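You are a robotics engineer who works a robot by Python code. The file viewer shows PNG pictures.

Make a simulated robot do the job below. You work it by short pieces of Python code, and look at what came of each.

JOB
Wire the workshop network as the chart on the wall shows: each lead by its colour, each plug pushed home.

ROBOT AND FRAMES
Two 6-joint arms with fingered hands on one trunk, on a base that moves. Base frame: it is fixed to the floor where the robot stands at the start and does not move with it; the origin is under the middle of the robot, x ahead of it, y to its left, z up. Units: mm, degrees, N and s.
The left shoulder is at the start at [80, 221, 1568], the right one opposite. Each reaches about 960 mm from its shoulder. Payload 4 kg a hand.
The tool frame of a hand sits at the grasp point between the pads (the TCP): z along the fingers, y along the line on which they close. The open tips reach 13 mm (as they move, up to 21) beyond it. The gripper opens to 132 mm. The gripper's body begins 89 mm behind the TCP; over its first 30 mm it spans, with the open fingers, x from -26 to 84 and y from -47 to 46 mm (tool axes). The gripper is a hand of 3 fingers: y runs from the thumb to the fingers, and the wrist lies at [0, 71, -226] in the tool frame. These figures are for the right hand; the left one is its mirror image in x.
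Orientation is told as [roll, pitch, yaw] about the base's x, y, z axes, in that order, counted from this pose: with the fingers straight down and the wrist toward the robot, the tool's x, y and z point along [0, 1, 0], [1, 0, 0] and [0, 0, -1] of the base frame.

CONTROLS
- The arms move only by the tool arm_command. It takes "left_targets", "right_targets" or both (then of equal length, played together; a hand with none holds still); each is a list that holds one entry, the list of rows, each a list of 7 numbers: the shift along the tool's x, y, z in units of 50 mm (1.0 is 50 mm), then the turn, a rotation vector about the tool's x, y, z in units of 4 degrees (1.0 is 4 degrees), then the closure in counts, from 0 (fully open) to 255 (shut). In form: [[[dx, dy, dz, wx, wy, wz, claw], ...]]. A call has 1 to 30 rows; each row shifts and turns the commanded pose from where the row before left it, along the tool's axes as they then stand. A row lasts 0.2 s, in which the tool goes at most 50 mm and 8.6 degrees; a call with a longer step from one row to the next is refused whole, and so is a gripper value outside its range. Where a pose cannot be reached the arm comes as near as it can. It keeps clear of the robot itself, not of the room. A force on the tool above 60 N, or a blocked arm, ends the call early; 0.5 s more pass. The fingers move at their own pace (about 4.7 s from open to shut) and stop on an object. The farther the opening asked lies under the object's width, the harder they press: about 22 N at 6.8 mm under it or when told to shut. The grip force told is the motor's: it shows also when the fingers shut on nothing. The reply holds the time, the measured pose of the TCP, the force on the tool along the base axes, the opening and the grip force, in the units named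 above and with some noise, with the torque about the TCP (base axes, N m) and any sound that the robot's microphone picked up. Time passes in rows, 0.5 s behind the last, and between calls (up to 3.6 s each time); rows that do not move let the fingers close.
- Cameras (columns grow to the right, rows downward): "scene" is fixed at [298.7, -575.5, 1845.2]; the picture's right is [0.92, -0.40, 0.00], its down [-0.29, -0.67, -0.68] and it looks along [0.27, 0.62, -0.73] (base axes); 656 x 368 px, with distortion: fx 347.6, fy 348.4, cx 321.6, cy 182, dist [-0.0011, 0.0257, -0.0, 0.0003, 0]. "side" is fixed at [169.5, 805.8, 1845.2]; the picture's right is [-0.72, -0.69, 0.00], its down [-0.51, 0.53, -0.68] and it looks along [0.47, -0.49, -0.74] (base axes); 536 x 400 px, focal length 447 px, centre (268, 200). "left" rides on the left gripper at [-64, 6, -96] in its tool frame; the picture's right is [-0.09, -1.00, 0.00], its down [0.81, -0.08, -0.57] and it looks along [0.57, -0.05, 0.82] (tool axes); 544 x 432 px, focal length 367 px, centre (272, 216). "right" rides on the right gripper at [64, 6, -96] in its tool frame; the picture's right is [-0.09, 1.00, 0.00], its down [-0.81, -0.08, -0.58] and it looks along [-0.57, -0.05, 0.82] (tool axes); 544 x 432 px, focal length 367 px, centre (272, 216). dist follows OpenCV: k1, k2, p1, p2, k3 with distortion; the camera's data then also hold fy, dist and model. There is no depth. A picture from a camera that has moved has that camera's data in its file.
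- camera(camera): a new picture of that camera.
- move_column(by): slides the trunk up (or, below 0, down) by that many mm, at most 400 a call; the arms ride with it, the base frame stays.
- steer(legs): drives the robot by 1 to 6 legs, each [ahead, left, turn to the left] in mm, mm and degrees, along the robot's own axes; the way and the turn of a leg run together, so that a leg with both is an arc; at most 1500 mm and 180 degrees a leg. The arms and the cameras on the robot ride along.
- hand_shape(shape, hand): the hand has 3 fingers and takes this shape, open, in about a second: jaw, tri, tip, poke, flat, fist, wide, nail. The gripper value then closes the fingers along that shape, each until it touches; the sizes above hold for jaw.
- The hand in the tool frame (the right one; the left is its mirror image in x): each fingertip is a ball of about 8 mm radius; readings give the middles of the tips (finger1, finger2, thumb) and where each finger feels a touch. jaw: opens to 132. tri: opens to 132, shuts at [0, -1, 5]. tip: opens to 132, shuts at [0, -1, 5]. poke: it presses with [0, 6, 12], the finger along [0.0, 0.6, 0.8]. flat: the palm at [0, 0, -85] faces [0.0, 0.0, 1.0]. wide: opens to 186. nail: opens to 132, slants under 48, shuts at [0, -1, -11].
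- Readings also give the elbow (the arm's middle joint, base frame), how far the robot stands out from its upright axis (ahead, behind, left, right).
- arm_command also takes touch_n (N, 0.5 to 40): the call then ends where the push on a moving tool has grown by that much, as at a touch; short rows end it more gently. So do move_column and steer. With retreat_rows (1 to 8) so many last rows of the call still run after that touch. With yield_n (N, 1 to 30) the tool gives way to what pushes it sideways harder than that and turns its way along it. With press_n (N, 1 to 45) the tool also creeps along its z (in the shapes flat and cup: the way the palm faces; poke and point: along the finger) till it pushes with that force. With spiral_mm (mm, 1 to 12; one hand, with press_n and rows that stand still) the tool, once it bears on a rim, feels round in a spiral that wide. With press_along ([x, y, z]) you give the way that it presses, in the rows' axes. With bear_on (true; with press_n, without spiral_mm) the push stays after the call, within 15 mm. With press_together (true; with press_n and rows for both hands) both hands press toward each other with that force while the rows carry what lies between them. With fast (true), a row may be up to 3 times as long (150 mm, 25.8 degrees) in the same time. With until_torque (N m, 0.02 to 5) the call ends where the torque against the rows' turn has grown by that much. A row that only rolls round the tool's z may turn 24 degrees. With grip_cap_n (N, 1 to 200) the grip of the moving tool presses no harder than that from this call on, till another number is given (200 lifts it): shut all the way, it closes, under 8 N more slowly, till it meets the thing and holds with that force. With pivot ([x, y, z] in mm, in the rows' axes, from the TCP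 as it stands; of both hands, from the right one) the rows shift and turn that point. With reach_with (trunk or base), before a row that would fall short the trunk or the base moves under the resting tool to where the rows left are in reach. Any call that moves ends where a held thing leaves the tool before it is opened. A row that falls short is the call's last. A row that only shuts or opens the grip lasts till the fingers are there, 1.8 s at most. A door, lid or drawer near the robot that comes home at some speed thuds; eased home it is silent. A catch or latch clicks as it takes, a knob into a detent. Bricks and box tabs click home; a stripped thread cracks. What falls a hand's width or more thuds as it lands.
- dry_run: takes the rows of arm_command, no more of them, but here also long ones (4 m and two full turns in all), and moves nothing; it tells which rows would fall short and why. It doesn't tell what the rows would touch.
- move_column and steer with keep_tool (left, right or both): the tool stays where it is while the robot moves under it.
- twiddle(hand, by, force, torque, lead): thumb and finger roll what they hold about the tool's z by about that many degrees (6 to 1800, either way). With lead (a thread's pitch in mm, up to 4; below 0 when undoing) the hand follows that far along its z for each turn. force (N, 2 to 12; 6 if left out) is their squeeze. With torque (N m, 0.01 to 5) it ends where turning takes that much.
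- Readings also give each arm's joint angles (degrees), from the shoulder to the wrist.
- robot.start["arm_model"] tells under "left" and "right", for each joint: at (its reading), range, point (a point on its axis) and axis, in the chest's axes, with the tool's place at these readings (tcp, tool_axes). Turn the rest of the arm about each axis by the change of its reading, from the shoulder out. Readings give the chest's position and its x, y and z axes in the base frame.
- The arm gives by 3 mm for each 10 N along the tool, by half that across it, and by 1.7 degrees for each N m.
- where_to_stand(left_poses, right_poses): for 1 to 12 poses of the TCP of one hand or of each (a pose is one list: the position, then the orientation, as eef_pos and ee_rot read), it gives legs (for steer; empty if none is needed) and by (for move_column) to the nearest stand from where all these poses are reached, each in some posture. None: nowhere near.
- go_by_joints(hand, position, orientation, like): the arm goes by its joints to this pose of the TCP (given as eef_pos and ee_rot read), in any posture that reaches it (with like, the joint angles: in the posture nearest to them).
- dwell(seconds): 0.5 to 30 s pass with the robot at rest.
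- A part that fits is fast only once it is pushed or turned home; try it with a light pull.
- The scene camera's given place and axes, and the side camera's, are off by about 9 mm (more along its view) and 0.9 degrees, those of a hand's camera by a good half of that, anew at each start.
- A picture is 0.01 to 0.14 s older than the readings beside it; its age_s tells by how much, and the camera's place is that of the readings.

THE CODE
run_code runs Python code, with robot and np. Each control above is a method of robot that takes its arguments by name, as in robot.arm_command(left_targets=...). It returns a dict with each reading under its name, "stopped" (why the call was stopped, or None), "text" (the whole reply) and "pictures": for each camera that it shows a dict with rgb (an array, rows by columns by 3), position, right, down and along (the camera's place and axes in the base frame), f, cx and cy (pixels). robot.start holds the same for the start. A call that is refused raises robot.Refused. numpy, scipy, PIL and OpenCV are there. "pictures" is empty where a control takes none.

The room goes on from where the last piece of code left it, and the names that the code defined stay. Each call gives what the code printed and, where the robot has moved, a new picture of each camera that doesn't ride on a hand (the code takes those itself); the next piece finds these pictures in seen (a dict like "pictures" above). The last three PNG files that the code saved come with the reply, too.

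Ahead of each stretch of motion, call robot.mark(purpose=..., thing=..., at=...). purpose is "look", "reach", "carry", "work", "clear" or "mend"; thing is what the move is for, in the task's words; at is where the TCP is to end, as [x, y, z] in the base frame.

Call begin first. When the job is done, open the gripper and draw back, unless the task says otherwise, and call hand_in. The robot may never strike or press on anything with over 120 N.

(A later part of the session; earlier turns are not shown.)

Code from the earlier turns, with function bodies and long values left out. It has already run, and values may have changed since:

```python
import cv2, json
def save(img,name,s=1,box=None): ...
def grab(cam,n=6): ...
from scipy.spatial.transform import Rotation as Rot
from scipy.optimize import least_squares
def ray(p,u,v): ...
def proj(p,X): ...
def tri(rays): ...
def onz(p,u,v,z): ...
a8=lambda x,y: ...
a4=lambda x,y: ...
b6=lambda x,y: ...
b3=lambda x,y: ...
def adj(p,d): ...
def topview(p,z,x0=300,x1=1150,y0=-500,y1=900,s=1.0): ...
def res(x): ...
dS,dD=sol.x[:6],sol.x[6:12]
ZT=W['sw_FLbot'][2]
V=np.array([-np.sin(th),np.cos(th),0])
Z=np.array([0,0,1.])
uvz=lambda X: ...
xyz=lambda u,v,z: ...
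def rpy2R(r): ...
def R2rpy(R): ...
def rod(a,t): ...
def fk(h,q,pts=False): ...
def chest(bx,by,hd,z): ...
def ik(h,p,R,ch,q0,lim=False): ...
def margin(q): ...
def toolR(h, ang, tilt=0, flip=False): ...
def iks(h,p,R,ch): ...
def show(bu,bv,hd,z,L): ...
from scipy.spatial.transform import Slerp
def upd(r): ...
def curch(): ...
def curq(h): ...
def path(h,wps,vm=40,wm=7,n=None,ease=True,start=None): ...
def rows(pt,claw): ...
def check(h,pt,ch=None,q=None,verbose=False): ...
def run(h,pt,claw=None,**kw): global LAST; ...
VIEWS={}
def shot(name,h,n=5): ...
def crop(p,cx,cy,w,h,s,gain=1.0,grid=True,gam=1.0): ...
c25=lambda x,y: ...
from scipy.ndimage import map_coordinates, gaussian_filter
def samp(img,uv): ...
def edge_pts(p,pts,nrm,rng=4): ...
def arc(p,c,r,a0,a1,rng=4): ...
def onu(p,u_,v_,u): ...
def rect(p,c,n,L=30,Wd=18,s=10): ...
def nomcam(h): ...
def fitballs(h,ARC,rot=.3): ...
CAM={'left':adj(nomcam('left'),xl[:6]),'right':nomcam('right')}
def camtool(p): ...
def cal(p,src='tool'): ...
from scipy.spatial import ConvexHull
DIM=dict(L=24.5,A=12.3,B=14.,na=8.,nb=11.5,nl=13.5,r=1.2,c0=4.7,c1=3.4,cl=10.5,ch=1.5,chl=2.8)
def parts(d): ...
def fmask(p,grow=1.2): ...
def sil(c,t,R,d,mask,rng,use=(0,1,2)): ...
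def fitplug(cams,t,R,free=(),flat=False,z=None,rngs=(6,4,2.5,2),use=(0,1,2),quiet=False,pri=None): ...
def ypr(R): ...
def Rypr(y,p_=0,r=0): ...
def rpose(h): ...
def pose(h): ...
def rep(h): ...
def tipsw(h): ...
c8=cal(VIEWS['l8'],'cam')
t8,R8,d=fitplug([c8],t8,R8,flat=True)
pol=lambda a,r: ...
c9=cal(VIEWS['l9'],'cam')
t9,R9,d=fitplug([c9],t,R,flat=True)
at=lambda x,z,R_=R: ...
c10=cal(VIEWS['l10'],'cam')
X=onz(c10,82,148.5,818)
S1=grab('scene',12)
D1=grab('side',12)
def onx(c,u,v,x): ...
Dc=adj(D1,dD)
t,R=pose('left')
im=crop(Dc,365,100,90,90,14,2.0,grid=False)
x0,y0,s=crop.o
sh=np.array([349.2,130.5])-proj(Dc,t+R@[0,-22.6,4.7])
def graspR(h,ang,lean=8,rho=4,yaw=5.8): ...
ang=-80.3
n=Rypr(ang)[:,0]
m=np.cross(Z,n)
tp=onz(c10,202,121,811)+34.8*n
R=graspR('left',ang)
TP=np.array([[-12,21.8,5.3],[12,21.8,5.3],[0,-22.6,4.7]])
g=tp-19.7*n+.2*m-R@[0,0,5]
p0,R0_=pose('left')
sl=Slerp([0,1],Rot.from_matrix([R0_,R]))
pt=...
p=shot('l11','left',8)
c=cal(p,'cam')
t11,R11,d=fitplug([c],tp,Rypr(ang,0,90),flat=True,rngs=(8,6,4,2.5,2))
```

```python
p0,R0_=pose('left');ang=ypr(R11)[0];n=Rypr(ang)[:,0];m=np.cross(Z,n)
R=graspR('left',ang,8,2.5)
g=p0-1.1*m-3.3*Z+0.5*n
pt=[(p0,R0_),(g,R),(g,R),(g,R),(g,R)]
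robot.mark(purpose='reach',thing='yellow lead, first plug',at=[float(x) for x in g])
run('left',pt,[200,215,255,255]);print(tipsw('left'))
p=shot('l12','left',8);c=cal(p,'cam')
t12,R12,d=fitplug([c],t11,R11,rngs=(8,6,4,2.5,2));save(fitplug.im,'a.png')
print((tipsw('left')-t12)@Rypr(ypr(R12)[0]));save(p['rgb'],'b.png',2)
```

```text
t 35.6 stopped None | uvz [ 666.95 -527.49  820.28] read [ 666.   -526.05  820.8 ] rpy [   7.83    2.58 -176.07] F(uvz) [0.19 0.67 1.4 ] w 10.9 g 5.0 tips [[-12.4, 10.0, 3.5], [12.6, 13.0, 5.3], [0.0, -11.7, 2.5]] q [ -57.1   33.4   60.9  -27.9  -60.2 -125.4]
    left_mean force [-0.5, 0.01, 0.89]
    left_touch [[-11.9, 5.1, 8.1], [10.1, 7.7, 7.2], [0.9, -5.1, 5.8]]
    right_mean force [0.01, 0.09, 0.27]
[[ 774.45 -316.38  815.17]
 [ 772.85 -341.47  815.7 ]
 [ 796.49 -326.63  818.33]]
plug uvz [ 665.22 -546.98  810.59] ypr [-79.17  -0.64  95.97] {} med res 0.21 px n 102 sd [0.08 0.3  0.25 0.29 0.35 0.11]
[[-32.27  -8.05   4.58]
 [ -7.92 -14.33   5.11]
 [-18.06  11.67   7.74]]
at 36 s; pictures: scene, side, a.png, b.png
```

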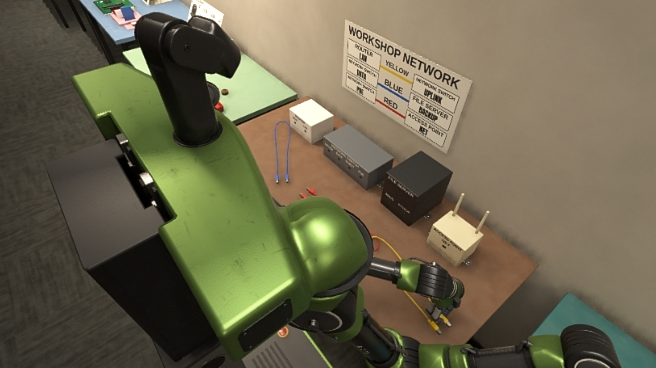

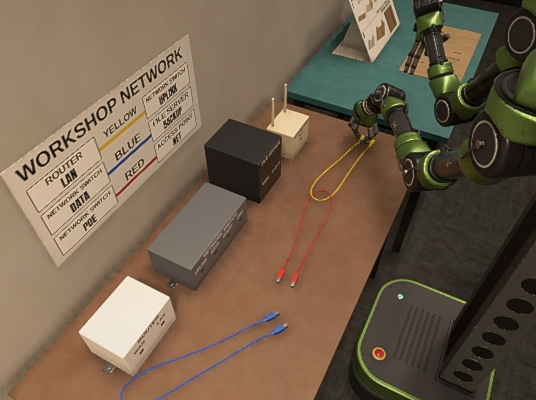

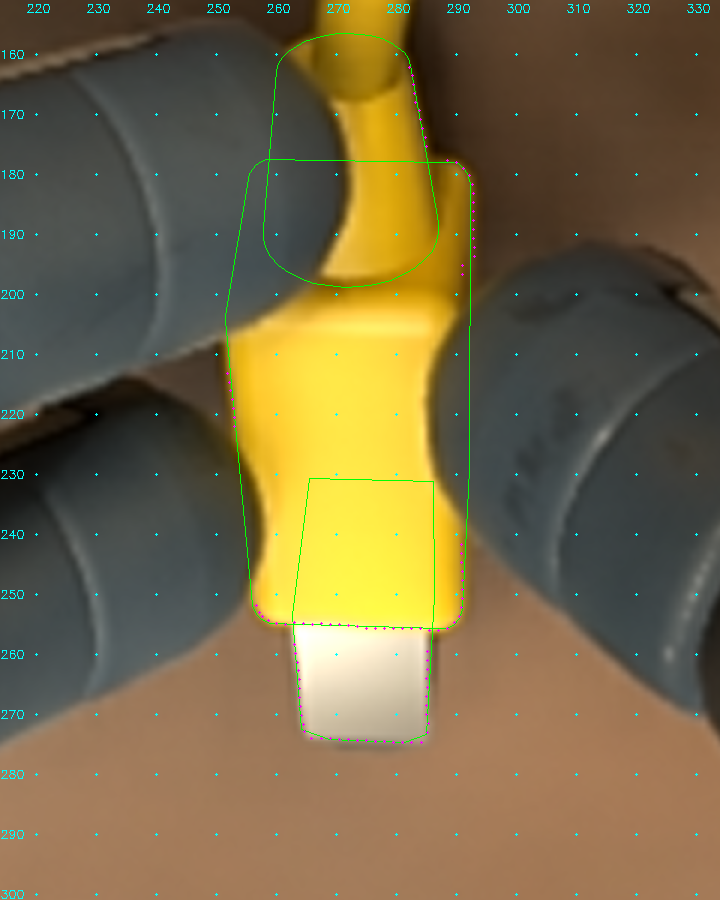

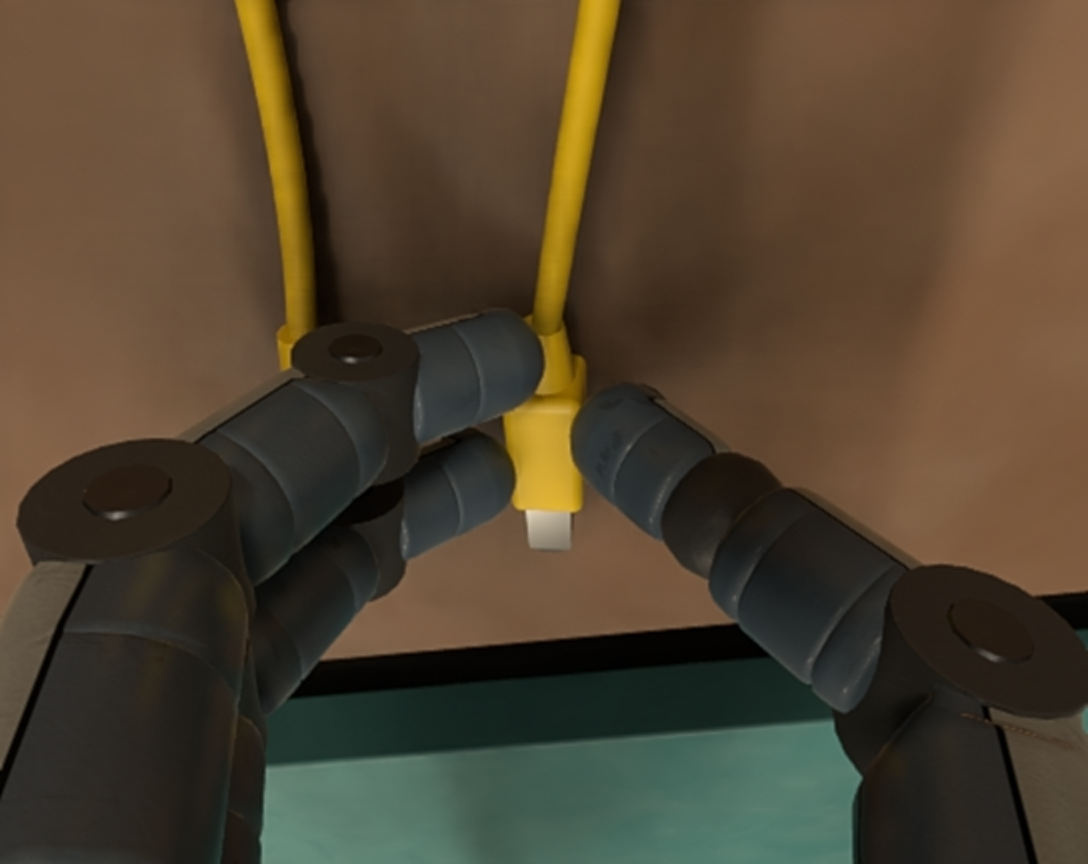

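```python
def balls(p,xs=None,show=True):
    h=p['hand'];c=CAM[h];out=[];im=crop(p,272,210,200,130,6,2.0);x0,y0,s=crop.o
    xs=xs or ((-11.8,12.1,-.3) if h=='left' else (11.8,-12.1,0))
    for i in range(3):
        X=p['tips'][i].astype(float).copy();X[0]=xs[i]
        for rng in(6,3):
            q=proj(c,X);r=7.9*367.4/((X-c['position'])@c['along'])
            a0,a1=(-50,50) if i<2 else (145,235)
            if h=='right': a0,a1=180-a1,180-a0
            e=arc(p,q,r,a0,a1,rng)
            f=lambda x:[(np.linalg.norm(np.cross(np.r_[xs[i],x]-c['position'],ray(c,*a)[1]))-7.9)/.15 for a in e]
            X[1:]=least_squares(f,X[1:],loss='cauchy').x
        out.append(X)
        for a in e: cv2.circle(im,tuple(map(int,(a-[x0,y0])*s)),2,(255,0,0),-1)
    balls.im=im;return np.array(out)
B_=balls(p);print(B_);save(balls.im,'a.png')
t,R=camtool(p);print((t+B_@R.T-t12)@Rypr(ypr(R12)[0]))
print(balls(VIEWS['l11']),balls(VIEWS['l7']))
print('knuckle',onx(CAM['left'],495,315,-11))
```

```text
[[-11.8    9.59   3.74]
 [ 12.1   12.36   5.43]
 [ -0.3  -11.18   2.29]]
[[-31.79  -7.86   3.95]
 [ -8.39 -13.55   5.41]
 [-18.2   11.26   7.89]]
[[-11.8   21.63   4.55]
 [ 12.1   21.89   6.21]
 [ -0.3  -22.63   3.88]] [[-11.8   21.54   4.86]
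 [ 12.1   21.88   6.  ]
 [ -0.3  -22.53   3.48]]
knuckle [-11.   -44.39 -41.89]
at 36 s; pictures: a.png
```

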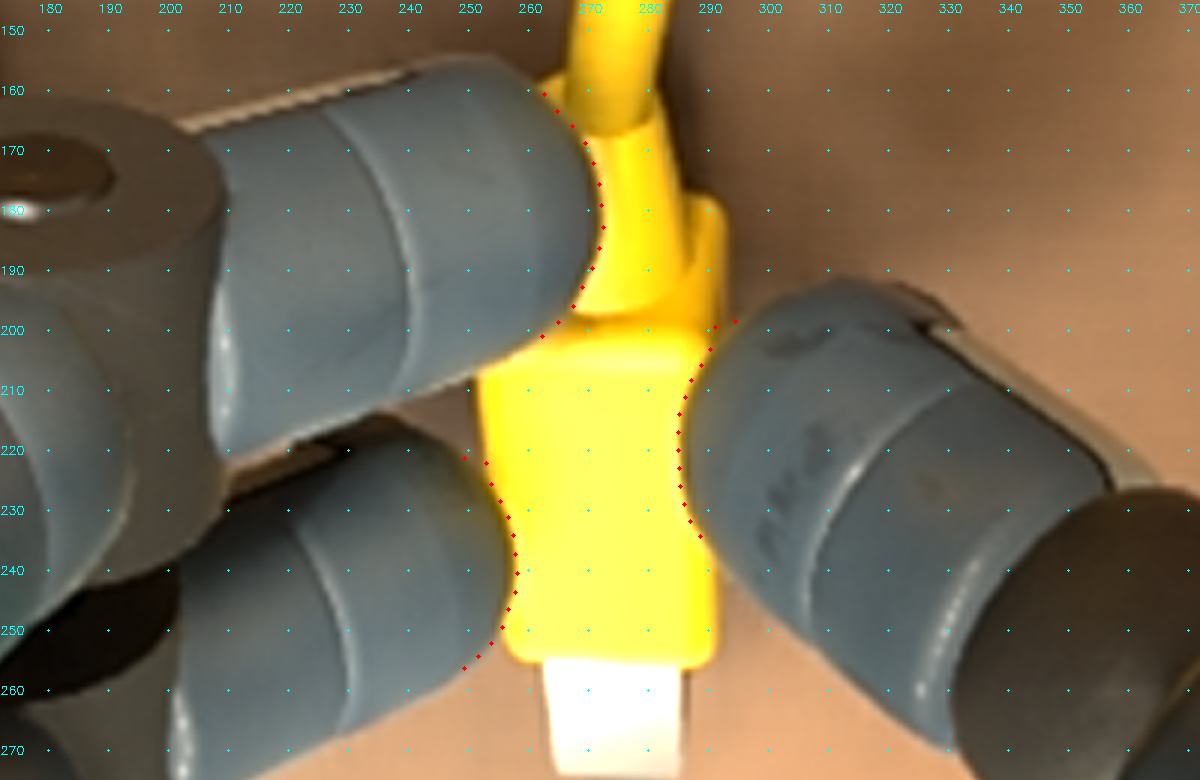

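```python
p0,R0_=pose('left');ang=ypr(R12)[0];n=Rypr(ang)[:,0];m=np.cross(Z,n)
R=graspR('left',ang,11.5,0.5,7)
fr=p0+R0_@B_[1];g=fr-R@B_[1];g[2]=803.55+8.3-(R@B_[0])[2]
print((g+B_@R.T-t12)@Rypr(ang),g-p0)
Rm=Slerp([0,1],Rot.from_matrix([R0_,R]))(.5).as_matrix()
pt=[(p0,R0_),(p0,R0_),((p0+g)/2,Rm),(g,R),(g,R),(g,R),(g,R),(g,R),(g,R)]
robot.mark(purpose='mend',thing='yellow lead, first plug: deeper grip',at=[float(x) for x in g])
run('left',pt,[220,220,220,220,255,255,255,255])
def inhand(name,h,t,R,**kw):
    p=shot(name,h,8);c=cal(p,'cam')
    t,R,d=fitplug([c],t,R,rngs=(8,6,4,2.5,2),**kw);B=balls(p);tt,RR=camtool(p)
    print('balls tool',B.tolist() and B.ravel(),'\nballs in plug frame (x,wide,thin)',((tt+B@RR.T-t)@R).ravel())
    return t,R,B,RR.T@(t-tt),RR.T@R
t13,R13,B_,gt,gR=inhand('l13','left',t12,R12);save(fitplug.im,'a.png');print(gt,gR)
```

```text
[[-31.63  -7.88   1.26]
 [ -8.39 -13.55   4.33]
 [-18.21  11.37   5.15]] [ 0.17  0.2  -2.34]
t 39.2 stopped None | uvz [ 667.48 -527.09  817.73] read [ 666.42 -525.65  818.  ] rpy [  11.5     0.38 -176.01] F(uvz) [0.2  0.36 2.1 ] w 9.1 g 22.1 tips [[-12.3, 11.0, 5.7], [11.6, 11.1, 5.4], [0.1, -9.8, 2.1]] q [ -55.5   32.7   61.7  -23.1  -58.8 -126.4]
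    left_mean force [-0.33, -0.22, 0.34]
    left_touch [[-11.7, 6.5, 6.1], [11.1, 7.3, 5.9], [1.0, -5.4, 4.1]]
    right_mean force [0.12, 0.07, 0.11]
plug uvz [ 665.49 -545.6   811.34] ypr [-79.56  -0.27  96.04] {} med res 0.40 px n 85 sd [0.09 0.43 0.34 0.41 0.78 0.14]
balls tool [-11.8   10.56   4.34  12.1   12.21   4.62  -0.3  -10.09   0.99] 
balls in plug frame (x,wide,thin) [-30.42   0.8    8.93  -7.27   5.6   12.75 -17.55   4.4  -10.86]
[16.88 -1.77  9.97] [[ 0.97  0.21  0.09]
 [-0.11  0.1   0.99]
 [ 0.19 -0.97  0.12]]
at 39 s; pictures: scene, side, a.png
```

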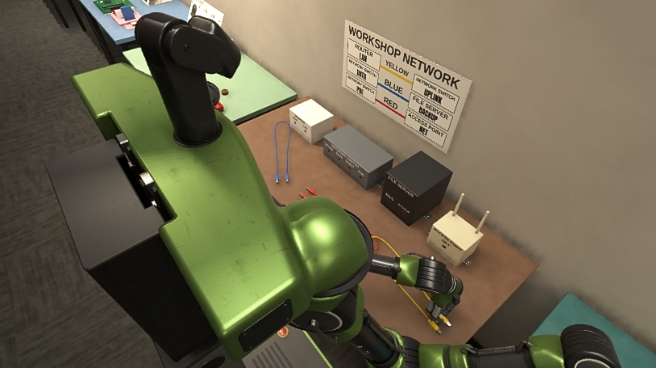

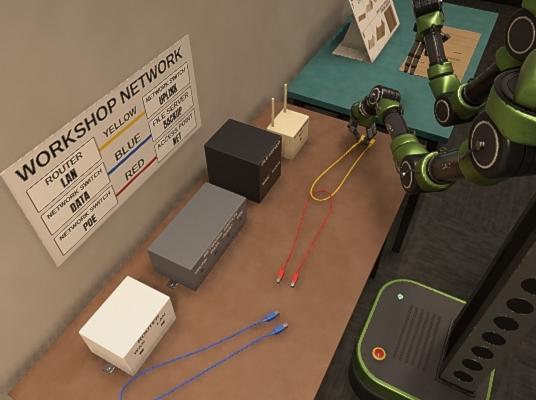

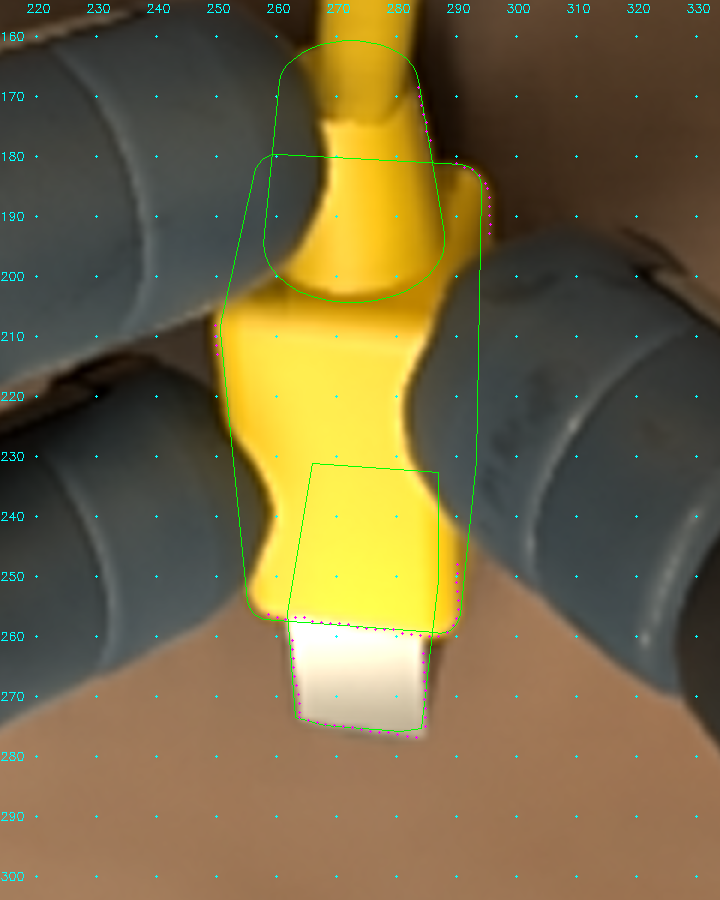

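```python
p0,R=pose('left')
pt=[(p0,R)]+[(p0+Z*z+V*v,R) for z,v in[(0,0),(3,0),(10,0),(20,2),(32,7),(44,15),(52,25)]]
robot.mark(purpose='carry',thing='yellow lead, first plug, to switch UPLINK',at=[float(x) for x in xyz(800,232,852)])
run('left',pt,255,grip_cap_n=7)
tt,RR=pose('left')
t14,R14,B_,gt,gR=inhand('l14','left',tt+RR@gt,RR@gR);save(fitplug.im,'a.png');print(gt,gR);save(VIEWS['l14']['rgb'],'b.png',2)
```

```text
t 41.0 stopped None | uvz [ 666.75 -501.95  869.88] read [ 666.36 -501.84  868.5 ] rpy [  11.61    0.27 -176.13] F(uvz) [ 0.55 -0.26  0.  ] w 8.2 g 6.9 tips [[-11.9, 12.2, 5.0], [12.1, 12.9, 5.9], [0.3, -12.6, 3.5]] q [ -54.    29.3   75.6  -20.3  -68.1 -132.2]
    left_touch [[-12.3, 6.6, 6.3], [11.0, 7.2, 5.4], [1.1, -4.8, 4.8]]
plug uvz [ 664.3  -522.78  861.58] ypr [-79.41  -4.38  92.91] {} med res 0.39 px n 107 sd [0.09 0.54 0.42 0.42 0.42 0.12]
balls tool [-11.8   11.06   4.61  12.1   12.46   6.19  -0.3  -11.3    1.82] 
balls in plug frame (x,wide,thin) [-32.62   4.32   8.92  -9.04   5.99  13.02 -19.02   7.37 -12.2 ]
[18.79 -1.84 12.35] [[ 0.99  0.13  0.11]
 [-0.12  0.05  0.99]
 [ 0.13 -0.99  0.07]]
at 41 s; pictures: scene, side, a.png, b.png
```

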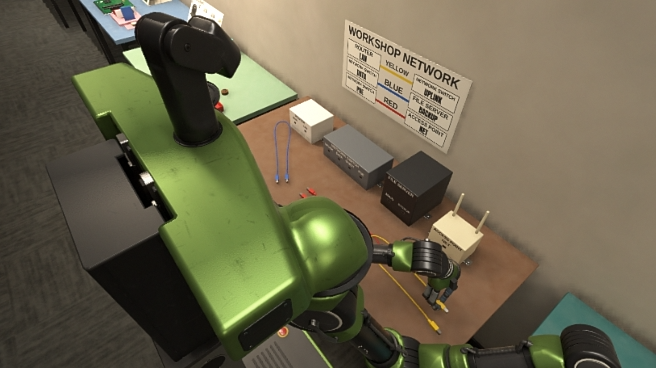

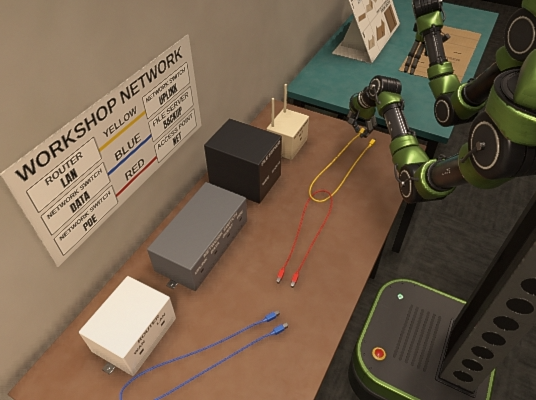

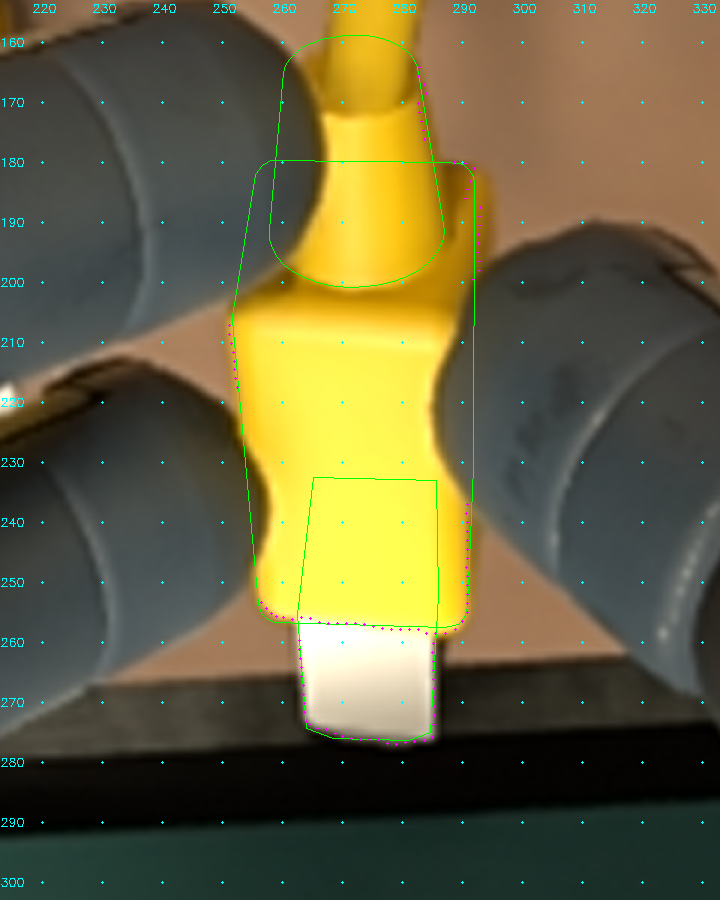

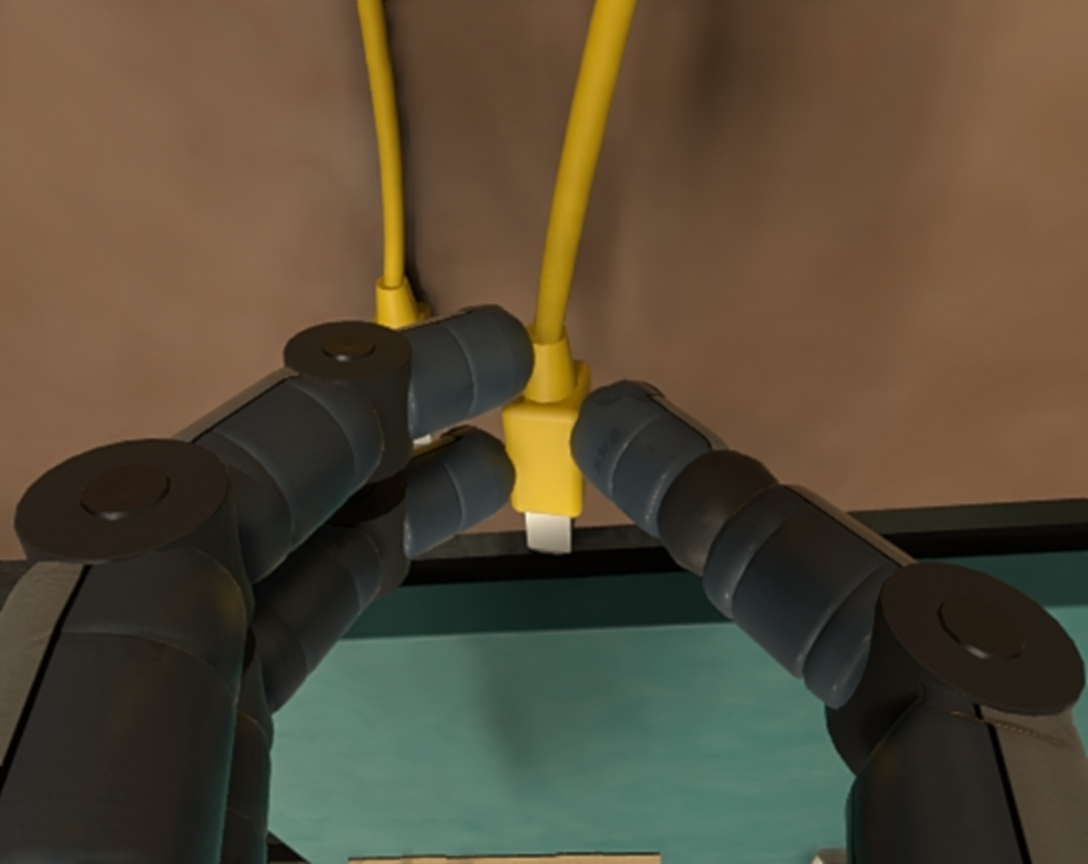

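```python
COL='yellow'
def featimg(p):
    f=p['f32'];R_,G_,B_c=f[...,0],f[...,1],f[...,2]
    if COL=='yellow': s=(G_-B_c)/(G_+B_c+25)
    elif COL=='red': s=(R_-G_)/(R_+G_+25)*1.5
    else: s=(B_c-R_)/(B_c+R_+25)
    return np.repeat((s*120)[...,None],3,2).astype(np.float32)
_parts=parts
FACE=[1,1]
def parts(d):
    b,n_,c=_parts(d);ax,sg=FACE
    n_=n_[(n_[:,ax]*sg>0)&(n_[:,0]<d['nl']-.1)]
    return [b,n_,c]
def sil(c,t,R,d,mask,rng,use=(0,1,2)):
    H=[];out=[];fc={'f32':featimg(c)}
    for X in parts(d):
        q=proj(c,t+X@R.T);H.append(q[ConvexHull(q).vertices])
    for k,h in enumerate(H):
        if k not in use: continue
        e=np.roll(h,-1,0)-h;l=np.linalg.norm(e,axis=1);s=np.r_[0,np.cumsum(l)];ss=np.arange(0,s[-1],1.2);j=np.searchsorted(s,ss,'right')-1
        pts=h[j]+e[j]*((ss-s[j])/l[j])[:,None];nr=np.c_[e[j,1],-e[j,0]]/l[j][:,None]
        ok=[];lum=[]
        for q,n_,jj,s_ in zip(pts,nr,j,ss):
            good=3<q[0]<540 and 3<q[1]<428 and not mask[int(q[1]),int(q[0])]
            ins=lambda k2:cv2.pointPolygonTest(H[k2].astype(np.float32),tuple(map(float,q)),True)
            for k2 in {0:[2],1:[0],2:[0]}[k]:
                if ins(k2)>-2.5: good=False
            if k==2 and l[jj]<8: good=False
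            if k==1 and min(s_-s[jj],s[jj+1]-s_)<1.5: good=False
            if k==0 and abs(ins(1))<1.5: good=False
            ok.append(good);lum.append(k==1 or (k==0 and ins(1)>0))
        ok=np.array(ok);lum=np.array(lum)
        for sel,src in((ok&lum,c),(ok&~lum,fc)):
            if sel.any():
                f,g=edge_pts(src,pts[sel],nr[sel],rng);w=(g>.8)&(np.linalg.norm(f-pts[sel],axis=1)<rng-.15);out.append((k,f[w],nr[sel][w]))
    return out,H
c11=cal(VIEWS['l11'],'cam')
for c,t,R in((c8,t8,R8),(c9,t9,R9),(c11,t11,R11)):
    _,_,d=fitplug([c],t,R,flat=True,z=810.7,free=('L','A','B','na','chl','c0','c1'))
    _,_,_=fitplug([c],t,R)
save(fitplug.im,'a.png')
```

```text
plug uvz [ 664.67 -550.04  810.7 ] ypr [-81.     0.01  90.  ] {'L': np.float64(26.59), 'A': np.float64(11.48), 'B': np.float64(12.74), 'na': np.float64(9.15), 'chl': np.float64(3.86), 'c0': np.float64(4.99), 'c1': np.float64(3.77)} med res 0.19 px n 187 sd [0.06 0.23 0.02 0.02 0.02 0.17 0.27 0.12 0.43 0.2  0.24 0.03 2.05]
plug uvz [ 664.79 -548.87  810.67] ypr [-80.91  -4.91  84.13] {} med res 0.30 px n 176 sd [0.04 0.19 0.23 0.86 0.29 0.1 ]
plug uvz [ 664.52 -546.92  810.7 ] ypr [-80.27   0.01  90.  ] {'L': np.float64(21.73), 'A': np.float64(13.01), 'B': np.float64(15.93), 'na': np.float64(7.81), 'chl': np.float64(1.52), 'c0': np.float64(4.7), 'c1': np.float64(3.54)} med res 0.16 px n 240 sd [0.07 0.38 0.02 0.02 0.02 0.09 0.5  0.06 0.99 0.06 0.39 2.   0.1 ]
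plug uvz [ 664.7  -544.65  815.06] ypr [-81.11   3.83  90.37] {} med res 0.42 px n 218 sd [0.05 0.31 0.37 0.68 0.21 0.11]
plug uvz [ 665.65 -542.93  810.7 ] ypr [-80.24  -0.    90.  ] {'L': np.float64(20.69), 'A': np.float64(12.75), 'B': np.float64(17.28), 'na': np.float64(7.83), 'chl': np.float64(0.1), 'c0': np.float64(5.35), 'c1': np.float64(3.56)} med res 0.40 px n 219 sd [0.08 0.38 0.02 0.02 0.02 0.13 0.58 0.05 0.67 0.1  0.4  1.52 1.43]
plug uvz [ 665.84 -543.71  812.42] ypr [-79.02   2.79  91.12] {} med res 0.59 px n 187 sd [0.19 0.51 0.49 0.71 0.7  0.19]
at 41 s; pictures: a.png
```

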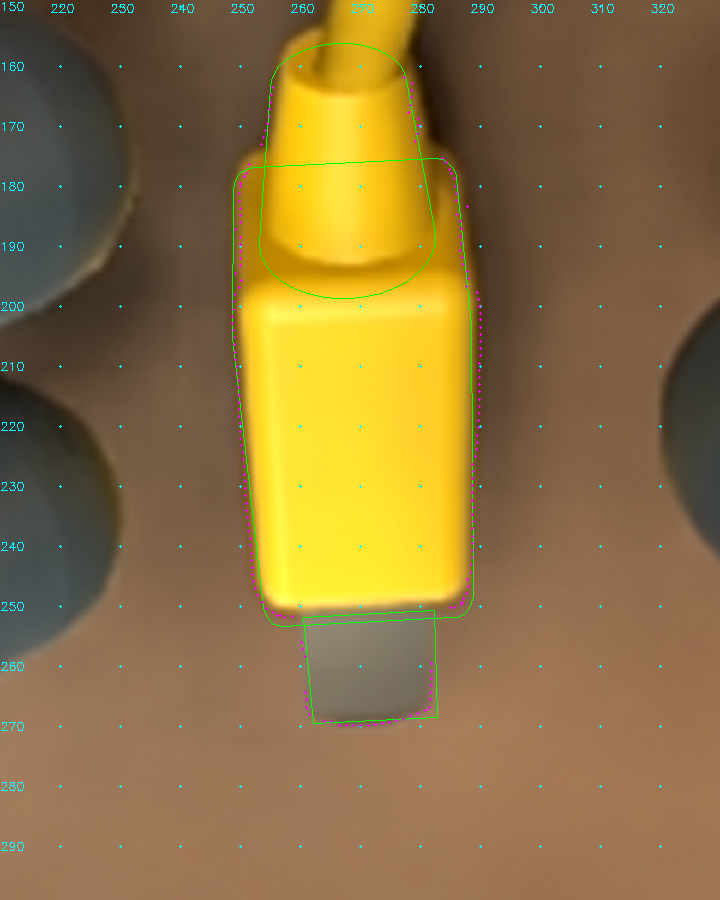

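```python
parts=_parts
TD=dict(Wt=11.9,Lt=24.3,xn=10.7,na=7.8,xc=34.8)
def segs(d):
    ht=6.55;w=d['Wt']/2;a=d['na']/2
    return [([-22,ht,w],[-3,ht,w],16),([-22,ht,-w],[-3,ht,-w],16),([-.3,ht,-3.2],[-.3,ht,3.2],14),([-d['Lt'],ht,-4.2],[-d['Lt'],ht,4.2],14),
            ([3,5.75,a],[9,5.75,a],8),([3,5.75,-a],[9,5.75,-a],8),([d['xn'],5.75,-3],[d['xn'],5.75,3],14),([-d['xc'],3.3,-1],[-d['xc'],3.3,1],4)]
def fittop(c,t,R,free=(),flat=False,z=None,rngs=(5,3,2.5),pri=None,skip=(),quiet=False,gain=1.2):
    d=dict(TD);mask=fmask(c,1.0);R_=R.copy();rv=np.zeros(3)
    for rng in rngs:
        E=[]
        for i,(a,b,n_) in enumerate(segs(d)):
            q=proj(c,t+np.linspace(a,b,n_)@R.T);e=q[-1]-q[0];nr=np.array([e[1],-e[0]])/np.linalg.norm(e)
            q=np.array([x for x in q if 3<x[0]<540 and 3<x[1]<428 and not mask[int(x[1]),int(x[0])]])
            if len(q)<2 or i in skip: E.append(np.zeros((0,2)));continue
            f,g=edge_pts(c,q,np.tile(nr,(len(q),1)),rng);E.append(f[(g>.5)&(np.linalg.norm(f-q,axis=1)<rng-.15)])
        def un(x):
            dd=dict(d);dd.update(zip(free,x[6:]));return x[:3],Rot.from_rotvec(np.radians(x[3:6])).as_matrix()@R_,dd
        def f(x):
            tt,RR,dd=un(x);r=[]
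            for (a,b,n_),e_ in zip(segs(dd),E):
                q=proj(c,tt+np.array([a,b])@RR.T);e=q[1]-q[0];nr=np.array([e[1],-e[0]])/np.linalg.norm(e);r.append((e_-q[0])@nr/.4)
            r.append(x[3:5]/(.01 if flat else 20))
            if z is not None: r.append(np.full(20,(tt[2]-z)/.1))
            if pri is not None: r.append(pri(tt,RR))
            r.append([(dd[k]-TD[k])/2 for k in free]);return np.concatenate(r)
        s=least_squares(f,np.r_[t,rv,[d[k] for k in free]],loss='soft_l1');t,R,d=un(s.x);rv=s.x[3:6]
    if not quiet: print('plug uvz',uvz(t),'ypr',ypr(R),{k:round(float(d[k]),2) for k in free},'res %.2f'%(np.median(np.abs(s.fun))*.4),'sd',np.sqrt(np.diag(np.linalg.inv(s.jac.T@s.jac)))[:6])
    q=proj(c,t-8*R[:,0]);im=crop(c,q[0],q[1],120,150,7,gain);x0,y0,s_=crop.o
    for (a,b,n_),e_ in zip(segs(d),E):
        q=(proj(c,t+np.array([a,b])@R.T)-[x0,y0])*s_;cv2.line(im,tuple(map(int,q[0])),tuple(map(int,q[1])),(0,120,0),1)
        for a in e_: cv2.circle(im,tuple(map(int,(a-[x0,y0])*s_)),2,(255,0,255),-1)
    for X in parts(DIM):
        q=proj(c,t+X@R.T);cv2.polylines(im,[((q[ConvexHull(q).vertices]-[x0,y0])*s_).astype(np.int32)],True,(0,255,0),1)
    fittop.im=im;return t,R,d
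ds=[]
for c,t,R in((c8,t8,R8),(c9,t9,R9),(c11,t11,R11)):
    ds.append(fittop(c,t,R,flat=True,z=810.7,free=tuple(TD))[2])
TD={k:float(np.mean([d[k] for d in ds])) for k in TD};print(TD)
for c,t,R in((c8,t8,R8),(c9,t9,R9),(c11,t11,R11)): fittop(c,t,R)
ims=[]
for k,t,R in(('l12',t12,R12),('l13',t13,R13),('l14',t14,R14)):
    t,R,_=fittop(cal(VIEWS[k],'cam'),t,R);ims.append(fittop.im);tt,RR=camtool(VIEWS[k]);print(((tt+balls(VIEWS[k])@RR.T-t)@R).ravel())
gt,gR=RR.T@(t-tt),RR.T@R;print(gt,gR)
save(np.hstack(ims[1:]),'a.png')
```

```text
plug uvz [ 665.37 -548.32  810.7 ] ypr [-80.51   0.01  90.  ] {'Wt': 11.99, 'Lt': 25.72, 'xn': 11.46, 'na': 8.1, 'xc': 35.14} res 0.10 sd [0.03 0.05 0.02 0.01 0.01 0.17]
plug uvz [ 664.42 -547.63  810.7 ] ypr [-80.24   0.01  90.  ] {'Wt': 12.34, 'Lt': 25.67, 'xn': 11.3, 'na': 7.91, 'xc': 34.79} res 0.10 sd [0.03 0.05 0.02 0.01 0.01 0.12]
plug uvz [ 665.5  -544.52  810.7 ] ypr [-80.1  -0.   90. ] {'Wt': 12.25, 'Lt': 25.77, 'xn': 11.84, 'na': 7.86, 'xc': 34.88} res 0.11 sd [0.03 0.07 0.02 0.01 0.01 0.13]
{'Wt': 12.195986239941677, 'Lt': 25.719720046640322, 'xn': 11.532652334077598, 'na': 7.955559513236026, 'xc': 34.9369373136743}
plug uvz [ 665.72 -547.77  811.37] ypr [-80.38   0.49  91.71] {} res 0.17 sd [0.12 0.39 0.45 0.52 1.   0.17]
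plug uvz [ 664.6  -546.92  811.4 ] ypr [-80.27   1.56  90.92] {} res 0.11 sd [0.13 0.25 0.3  0.4  1.2  0.13]
plug uvz [ 665.49 -544.73  810.62] ypr [-80.11  -0.44  90.21] {} res 0.22 sd [0.14 0.37 0.32 0.32 1.05 0.14]
plug uvz [ 665.38 -547.8   810.05] ypr [-78.98   0.46  97.54] {} res 0.18 sd [0.14 0.69 0.58 0.46 1.04 0.2 ]
[-32.65   5.24   7.35  -9.29   7.63  12.85 -19.03   6.75 -12.09]
plug uvz [ 666.87 -541.64  814.25] ypr [-78.76  -0.76 104.54] {} res 0.32 sd [0.12 0.95 0.73 0.65 1.27 0.23]
[-26.52  -0.35  10.01  -3.39   4.86  13.44 -13.33   0.23  -9.88]
plug uvz [ 664.89 -521.98  862.29] ypr [-79.2   -3.87  96.95] {} res 0.21 sd [0.12 0.7  0.51 0.59 1.22 0.19]
[-31.89   3.93   9.11  -8.34   6.11  13.15 -18.25   5.61 -12.13]
[18.05 -2.25 11.46] [[ 0.98  0.15  0.1 ]
 [-0.12  0.12  0.98]
 [ 0.13 -0.98  0.14]]
at 41 s; pictures: a.png
```

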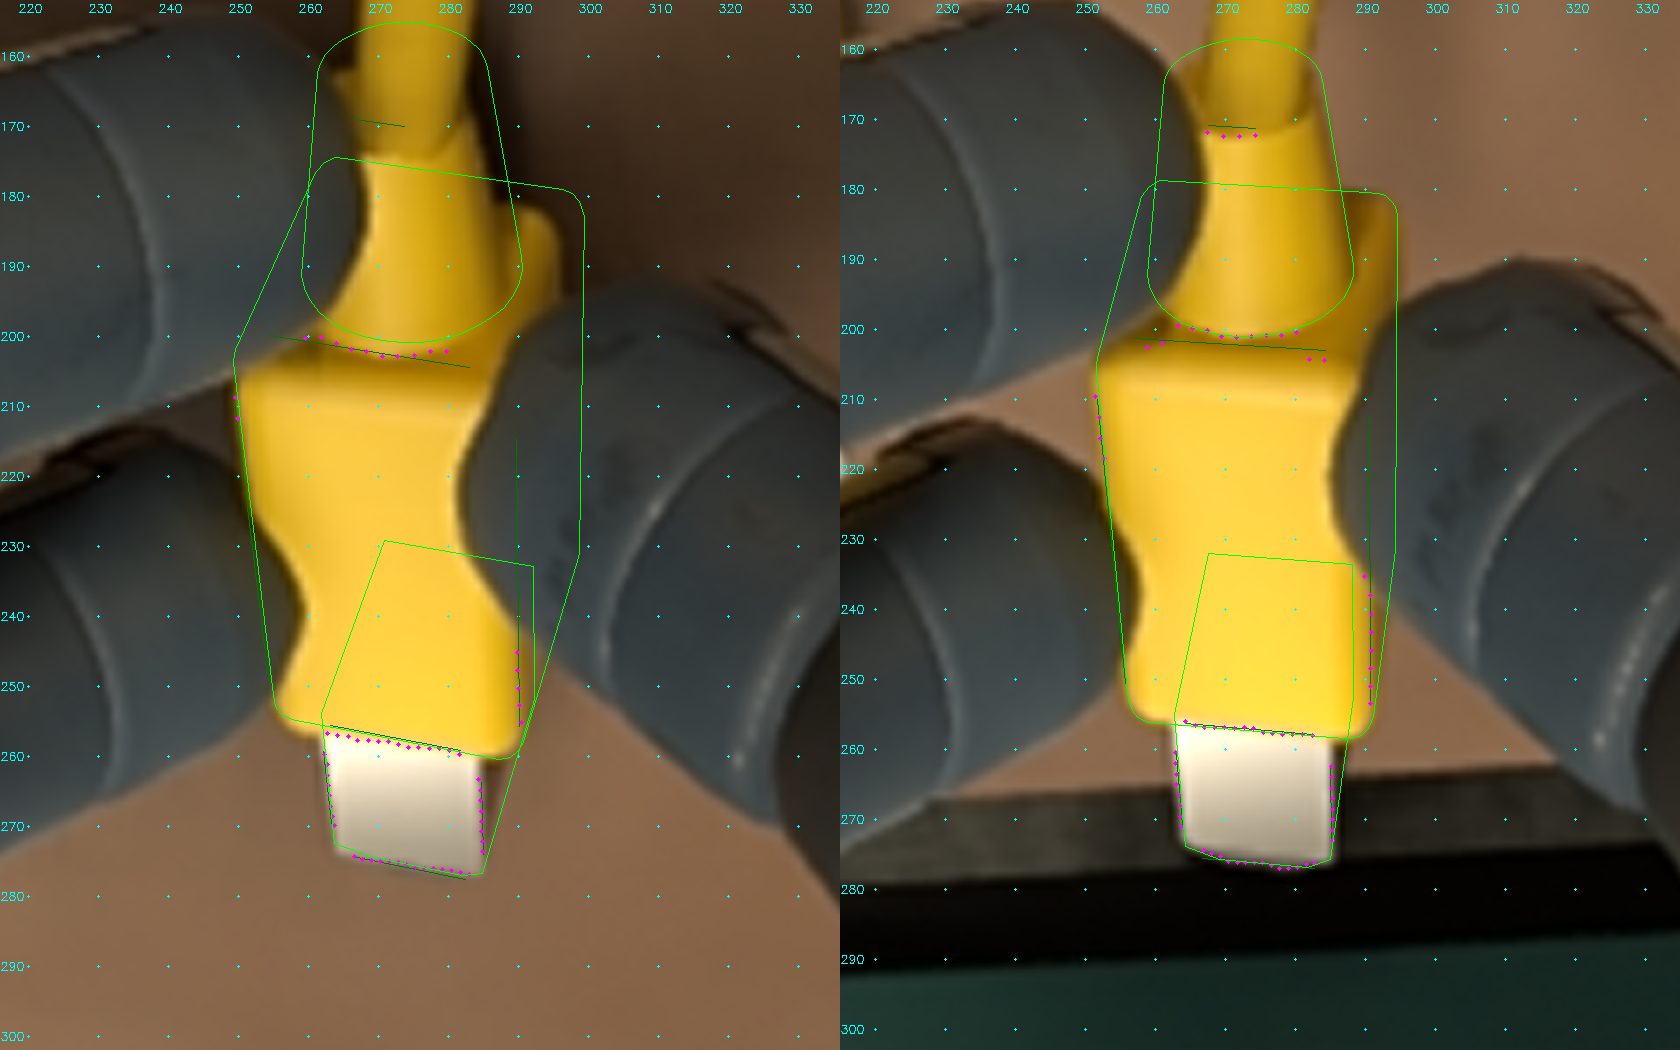

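```python
def edge_pts(p,pts,nrm,rng=4,pol=0):
    t=np.arange(-rng,rng+.01,.1)
    uv=pts[:,None,:]+t[None,:,None]*nrm[:,None,:]
    v=np.gradient(gaussian_filter(samp(p['f32'],uv),(0,4,0)),axis=1)
    g=np.linalg.norm(v,axis=2) if not pol else pol*v.sum(2)
    i=g.argmax(1);return uv[np.arange(len(pts)),i],g.max(1)
def fittop(c,t,R,free=(),flat=False,z=None,rngs=(5,3,2.5),pri=None,skip=(),quiet=False,gain=1.2):
    d=dict(TD);mask=fmask(c,1.0);R_=R.copy();rv=np.zeros(3)
    for rng in rngs:
        E=[]
        for i,(a,b,n_) in enumerate(segs(d)):
            q=proj(c,t+np.linspace(a,b,n_)@R.T);e=q[-1]-q[0];nr=np.array([e[1],-e[0]])/np.linalg.norm(e)
            pol=np.sign(nr@(proj(c,t+R@(np.array(a)+[1,0,0]))-q[0])) if i in(3,7) else 0
            q=np.array([x for x in q if 3<x[0]<540 and 3<x[1]<428 and not mask[int(x[1]),int(x[0])]])
            if len(q)<2 or i in skip: E.append(np.zeros((0,2)));continue
            f,g=edge_pts(c,q,np.tile(nr,(len(q),1)),rng,pol);E.append(f[(g>.4)&(np.linalg.norm(f-q,axis=1)<rng-.15)])
        def un(x):
            dd=dict(d);dd.update(zip(free,x[6:]));return x[:3],Rot.from_rotvec(np.radians(x[3:6])).as_matrix()@R_,dd
        def f(x):
            tt,RR,dd=un(x);r=[]
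            for (a,b,n_),e_ in zip(segs(dd),E):
                q=proj(c,tt+np.array([a,b])@RR.T);e=q[1]-q[0];nr=np.array([e[1],-e[0]])/np.linalg.norm(e);r.append((e_-q[0])@nr/.4)
            r.append(x[3:5]/(.01 if flat else 20))
            if z is not None: r.append(np.full(20,(tt[2]-z)/.1))
            if pri is not None: r.append(pri(tt,RR))
            r.append([(dd[k]-TD[k])/2 for k in free]);return np.concatenate(r)
        s=least_squares(f,np.r_[t,rv,[d[k] for k in free]],loss='soft_l1');t,R,d=un(s.x);rv=s.x[3:6]
    if not quiet: print('plug uvz',uvz(t),'ypr',ypr(R),{k:round(float(d[k]),2) for k in free},'res %.2f'%(np.median(np.abs(s.fun))*.4),'sd',np.sqrt(np.diag(np.linalg.inv(s.jac.T@s.jac)))[:6])
    q=proj(c,t-8*R[:,0]);im=crop(c,q[0],q[1],120,150,7,gain);x0,y0,s_=crop.o
    for (a,b,n_),e_ in zip(segs(d),E):
        q=(proj(c,t+np.array([a,b])@R.T)-[x0,y0])*s_;cv2.line(im,tuple(map(int,q[0])),tuple(map(int,q[1])),(0,120,0),1)
        for a in e_: cv2.circle(im,tuple(map(int,(a-[x0,y0])*s_)),2,(255,0,255),-1)
    for X in parts(DIM):
        q=proj(c,t+X@R.T);cv2.polylines(im,[((q[ConvexHull(q).vertices]-[x0,y0])*s_).astype(np.int32)],True,(0,255,0),1)
    fittop.im=im;return t,R,d
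TD['Lt']=24.4
ds=[fittop(c,t,R,flat=True,z=810.7,free=tuple(TD))[2] for c,t,R in((c8,t8,R8),(c9,t9,R9),(c11,t11,R11))]
TD={k:float(np.average([d[k] for d in ds],weights=[1,1,3])) for k in TD}
t,R,_=fittop(cal(VIEWS['l14'],'cam'),t14,R14);tt,RR=camtool(VIEWS['l14']);gt,gR=RR.T@(t-tt),RR.T@R
wp=[(xyz(690,-440,930),toolR('left',-55,10)),(xyz(735,-250,950),toolR('left',-5,10)),(xyz(745,-20,930),toolR('left',15,10)),(xyz(745,150,900),toolR('left',15,10))]
pl=path('left',wp,vm=30);Q=check('left',pl);print(Q[:,4])
```

```text
plug uvz [ 665.37 -548.33  810.7 ] ypr [-80.46   0.01  90.  ] {'Wt': 12.01, 'Lt': 25.58, 'xn': 11.46, 'na': 8.09, 'xc': 35.15} res 0.10 sd [0.03 0.05 0.02 0.01 0.01 0.17]
plug uvz [ 664.42 -547.63  810.7 ] ypr [-80.25   0.01  90.  ] {'Wt': 12.34, 'Lt': 25.28, 'xn': 11.3, 'na': 7.93, 'xc': 34.79} res 0.09 sd [0.03 0.05 0.02 0.01 0.01 0.12]
plug uvz [ 665.5  -544.52  810.7 ] ypr [-80.09  -0.    90.  ] {'Wt': 12.26, 'Lt': 25.61, 'xn': 11.83, 'na': 7.86, 'xc': 34.88} res 0.10 sd [0.03 0.07 0.02 0.01 0.01 0.13]
plug uvz [ 665.44 -519.83  863.93] ypr [-79.43  -0.29 100.03] {} res 0.37 sd [0.13 0.84 0.62 0.5  1.   0.22]
left rows 28 maxstep 30 min margin -2.1 err 0.0 end [   9.   12.  106.  -38.  -98. -109.] max dq [4. 1. 2. 3. 5. 4.]
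[ -67.57  -69.4   -73.22  -78.49  -83.55  -88.24  -92.41  -96.37 -100.22 -103.9  -107.37 -110.61 -113.63 -116.47 -116.87 -117.07 -117.11 -116.98 -116.65
 -116.14 -115.46 -114.65 -112.35 -109.81 -107.14 -104.37 -101.53  -99.45  -98.43]
at 41 s; pictures: none, as the robot has not moved
```

```python
wp=[(xyz(695,-440,915),toolR('left',-55,12)),(xyz(745,-250,930),toolR('left',-8,17)),(xyz(752,-20,915),toolR('left',12,15)),(xyz(755,150,895),toolR('left',12,10))]
pl=path('left',wp,vm=30);Q=check('left',pl)
if min(margin(q) for q in Q)>3:
    run('left',pl)
    p=shot('l15','left',8);save(p['rgb'],'a.png',2.5)
    S1=grab('scene',6);D1=grab('side',6)
    save(np.vstack([topview(adj(S1,dS),ZT+3,x0=450,x1=1000),topview(adj(D1,dD),ZT+3,x0=450,x1=1000)]),'b.png')
```

```text
left rows 27 maxstep 31 min margin 6.2 err 0.0 end [  10.   13.  104.  -37.  -96. -111.] max dq [4. 1. 3. 3. 4. 5.]
t 46.9 stopped None | uvz [756.7  150.75 893.22] read [755.17 152.23 893.9 ] rpy [ 10.1   -0.01 -78.05] F(uvz) [-0.34 -0.11 -0.7 ] w 8.3 g 6.8 tips [[-11.9, 12.2, 5.0], [11.8, 13.6, 5.2], [0.3, -12.6, 3.5]] q [   9.7   12.7  105.3  -36.5  -95.9 -111. ]
    left_touch [[-12.0, 6.3, 6.8], [11.0, 7.5, 6.1], [0.1, -5.1, 5.8]]
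at 47 s; pictures: scene, side, a.png, b.png
```

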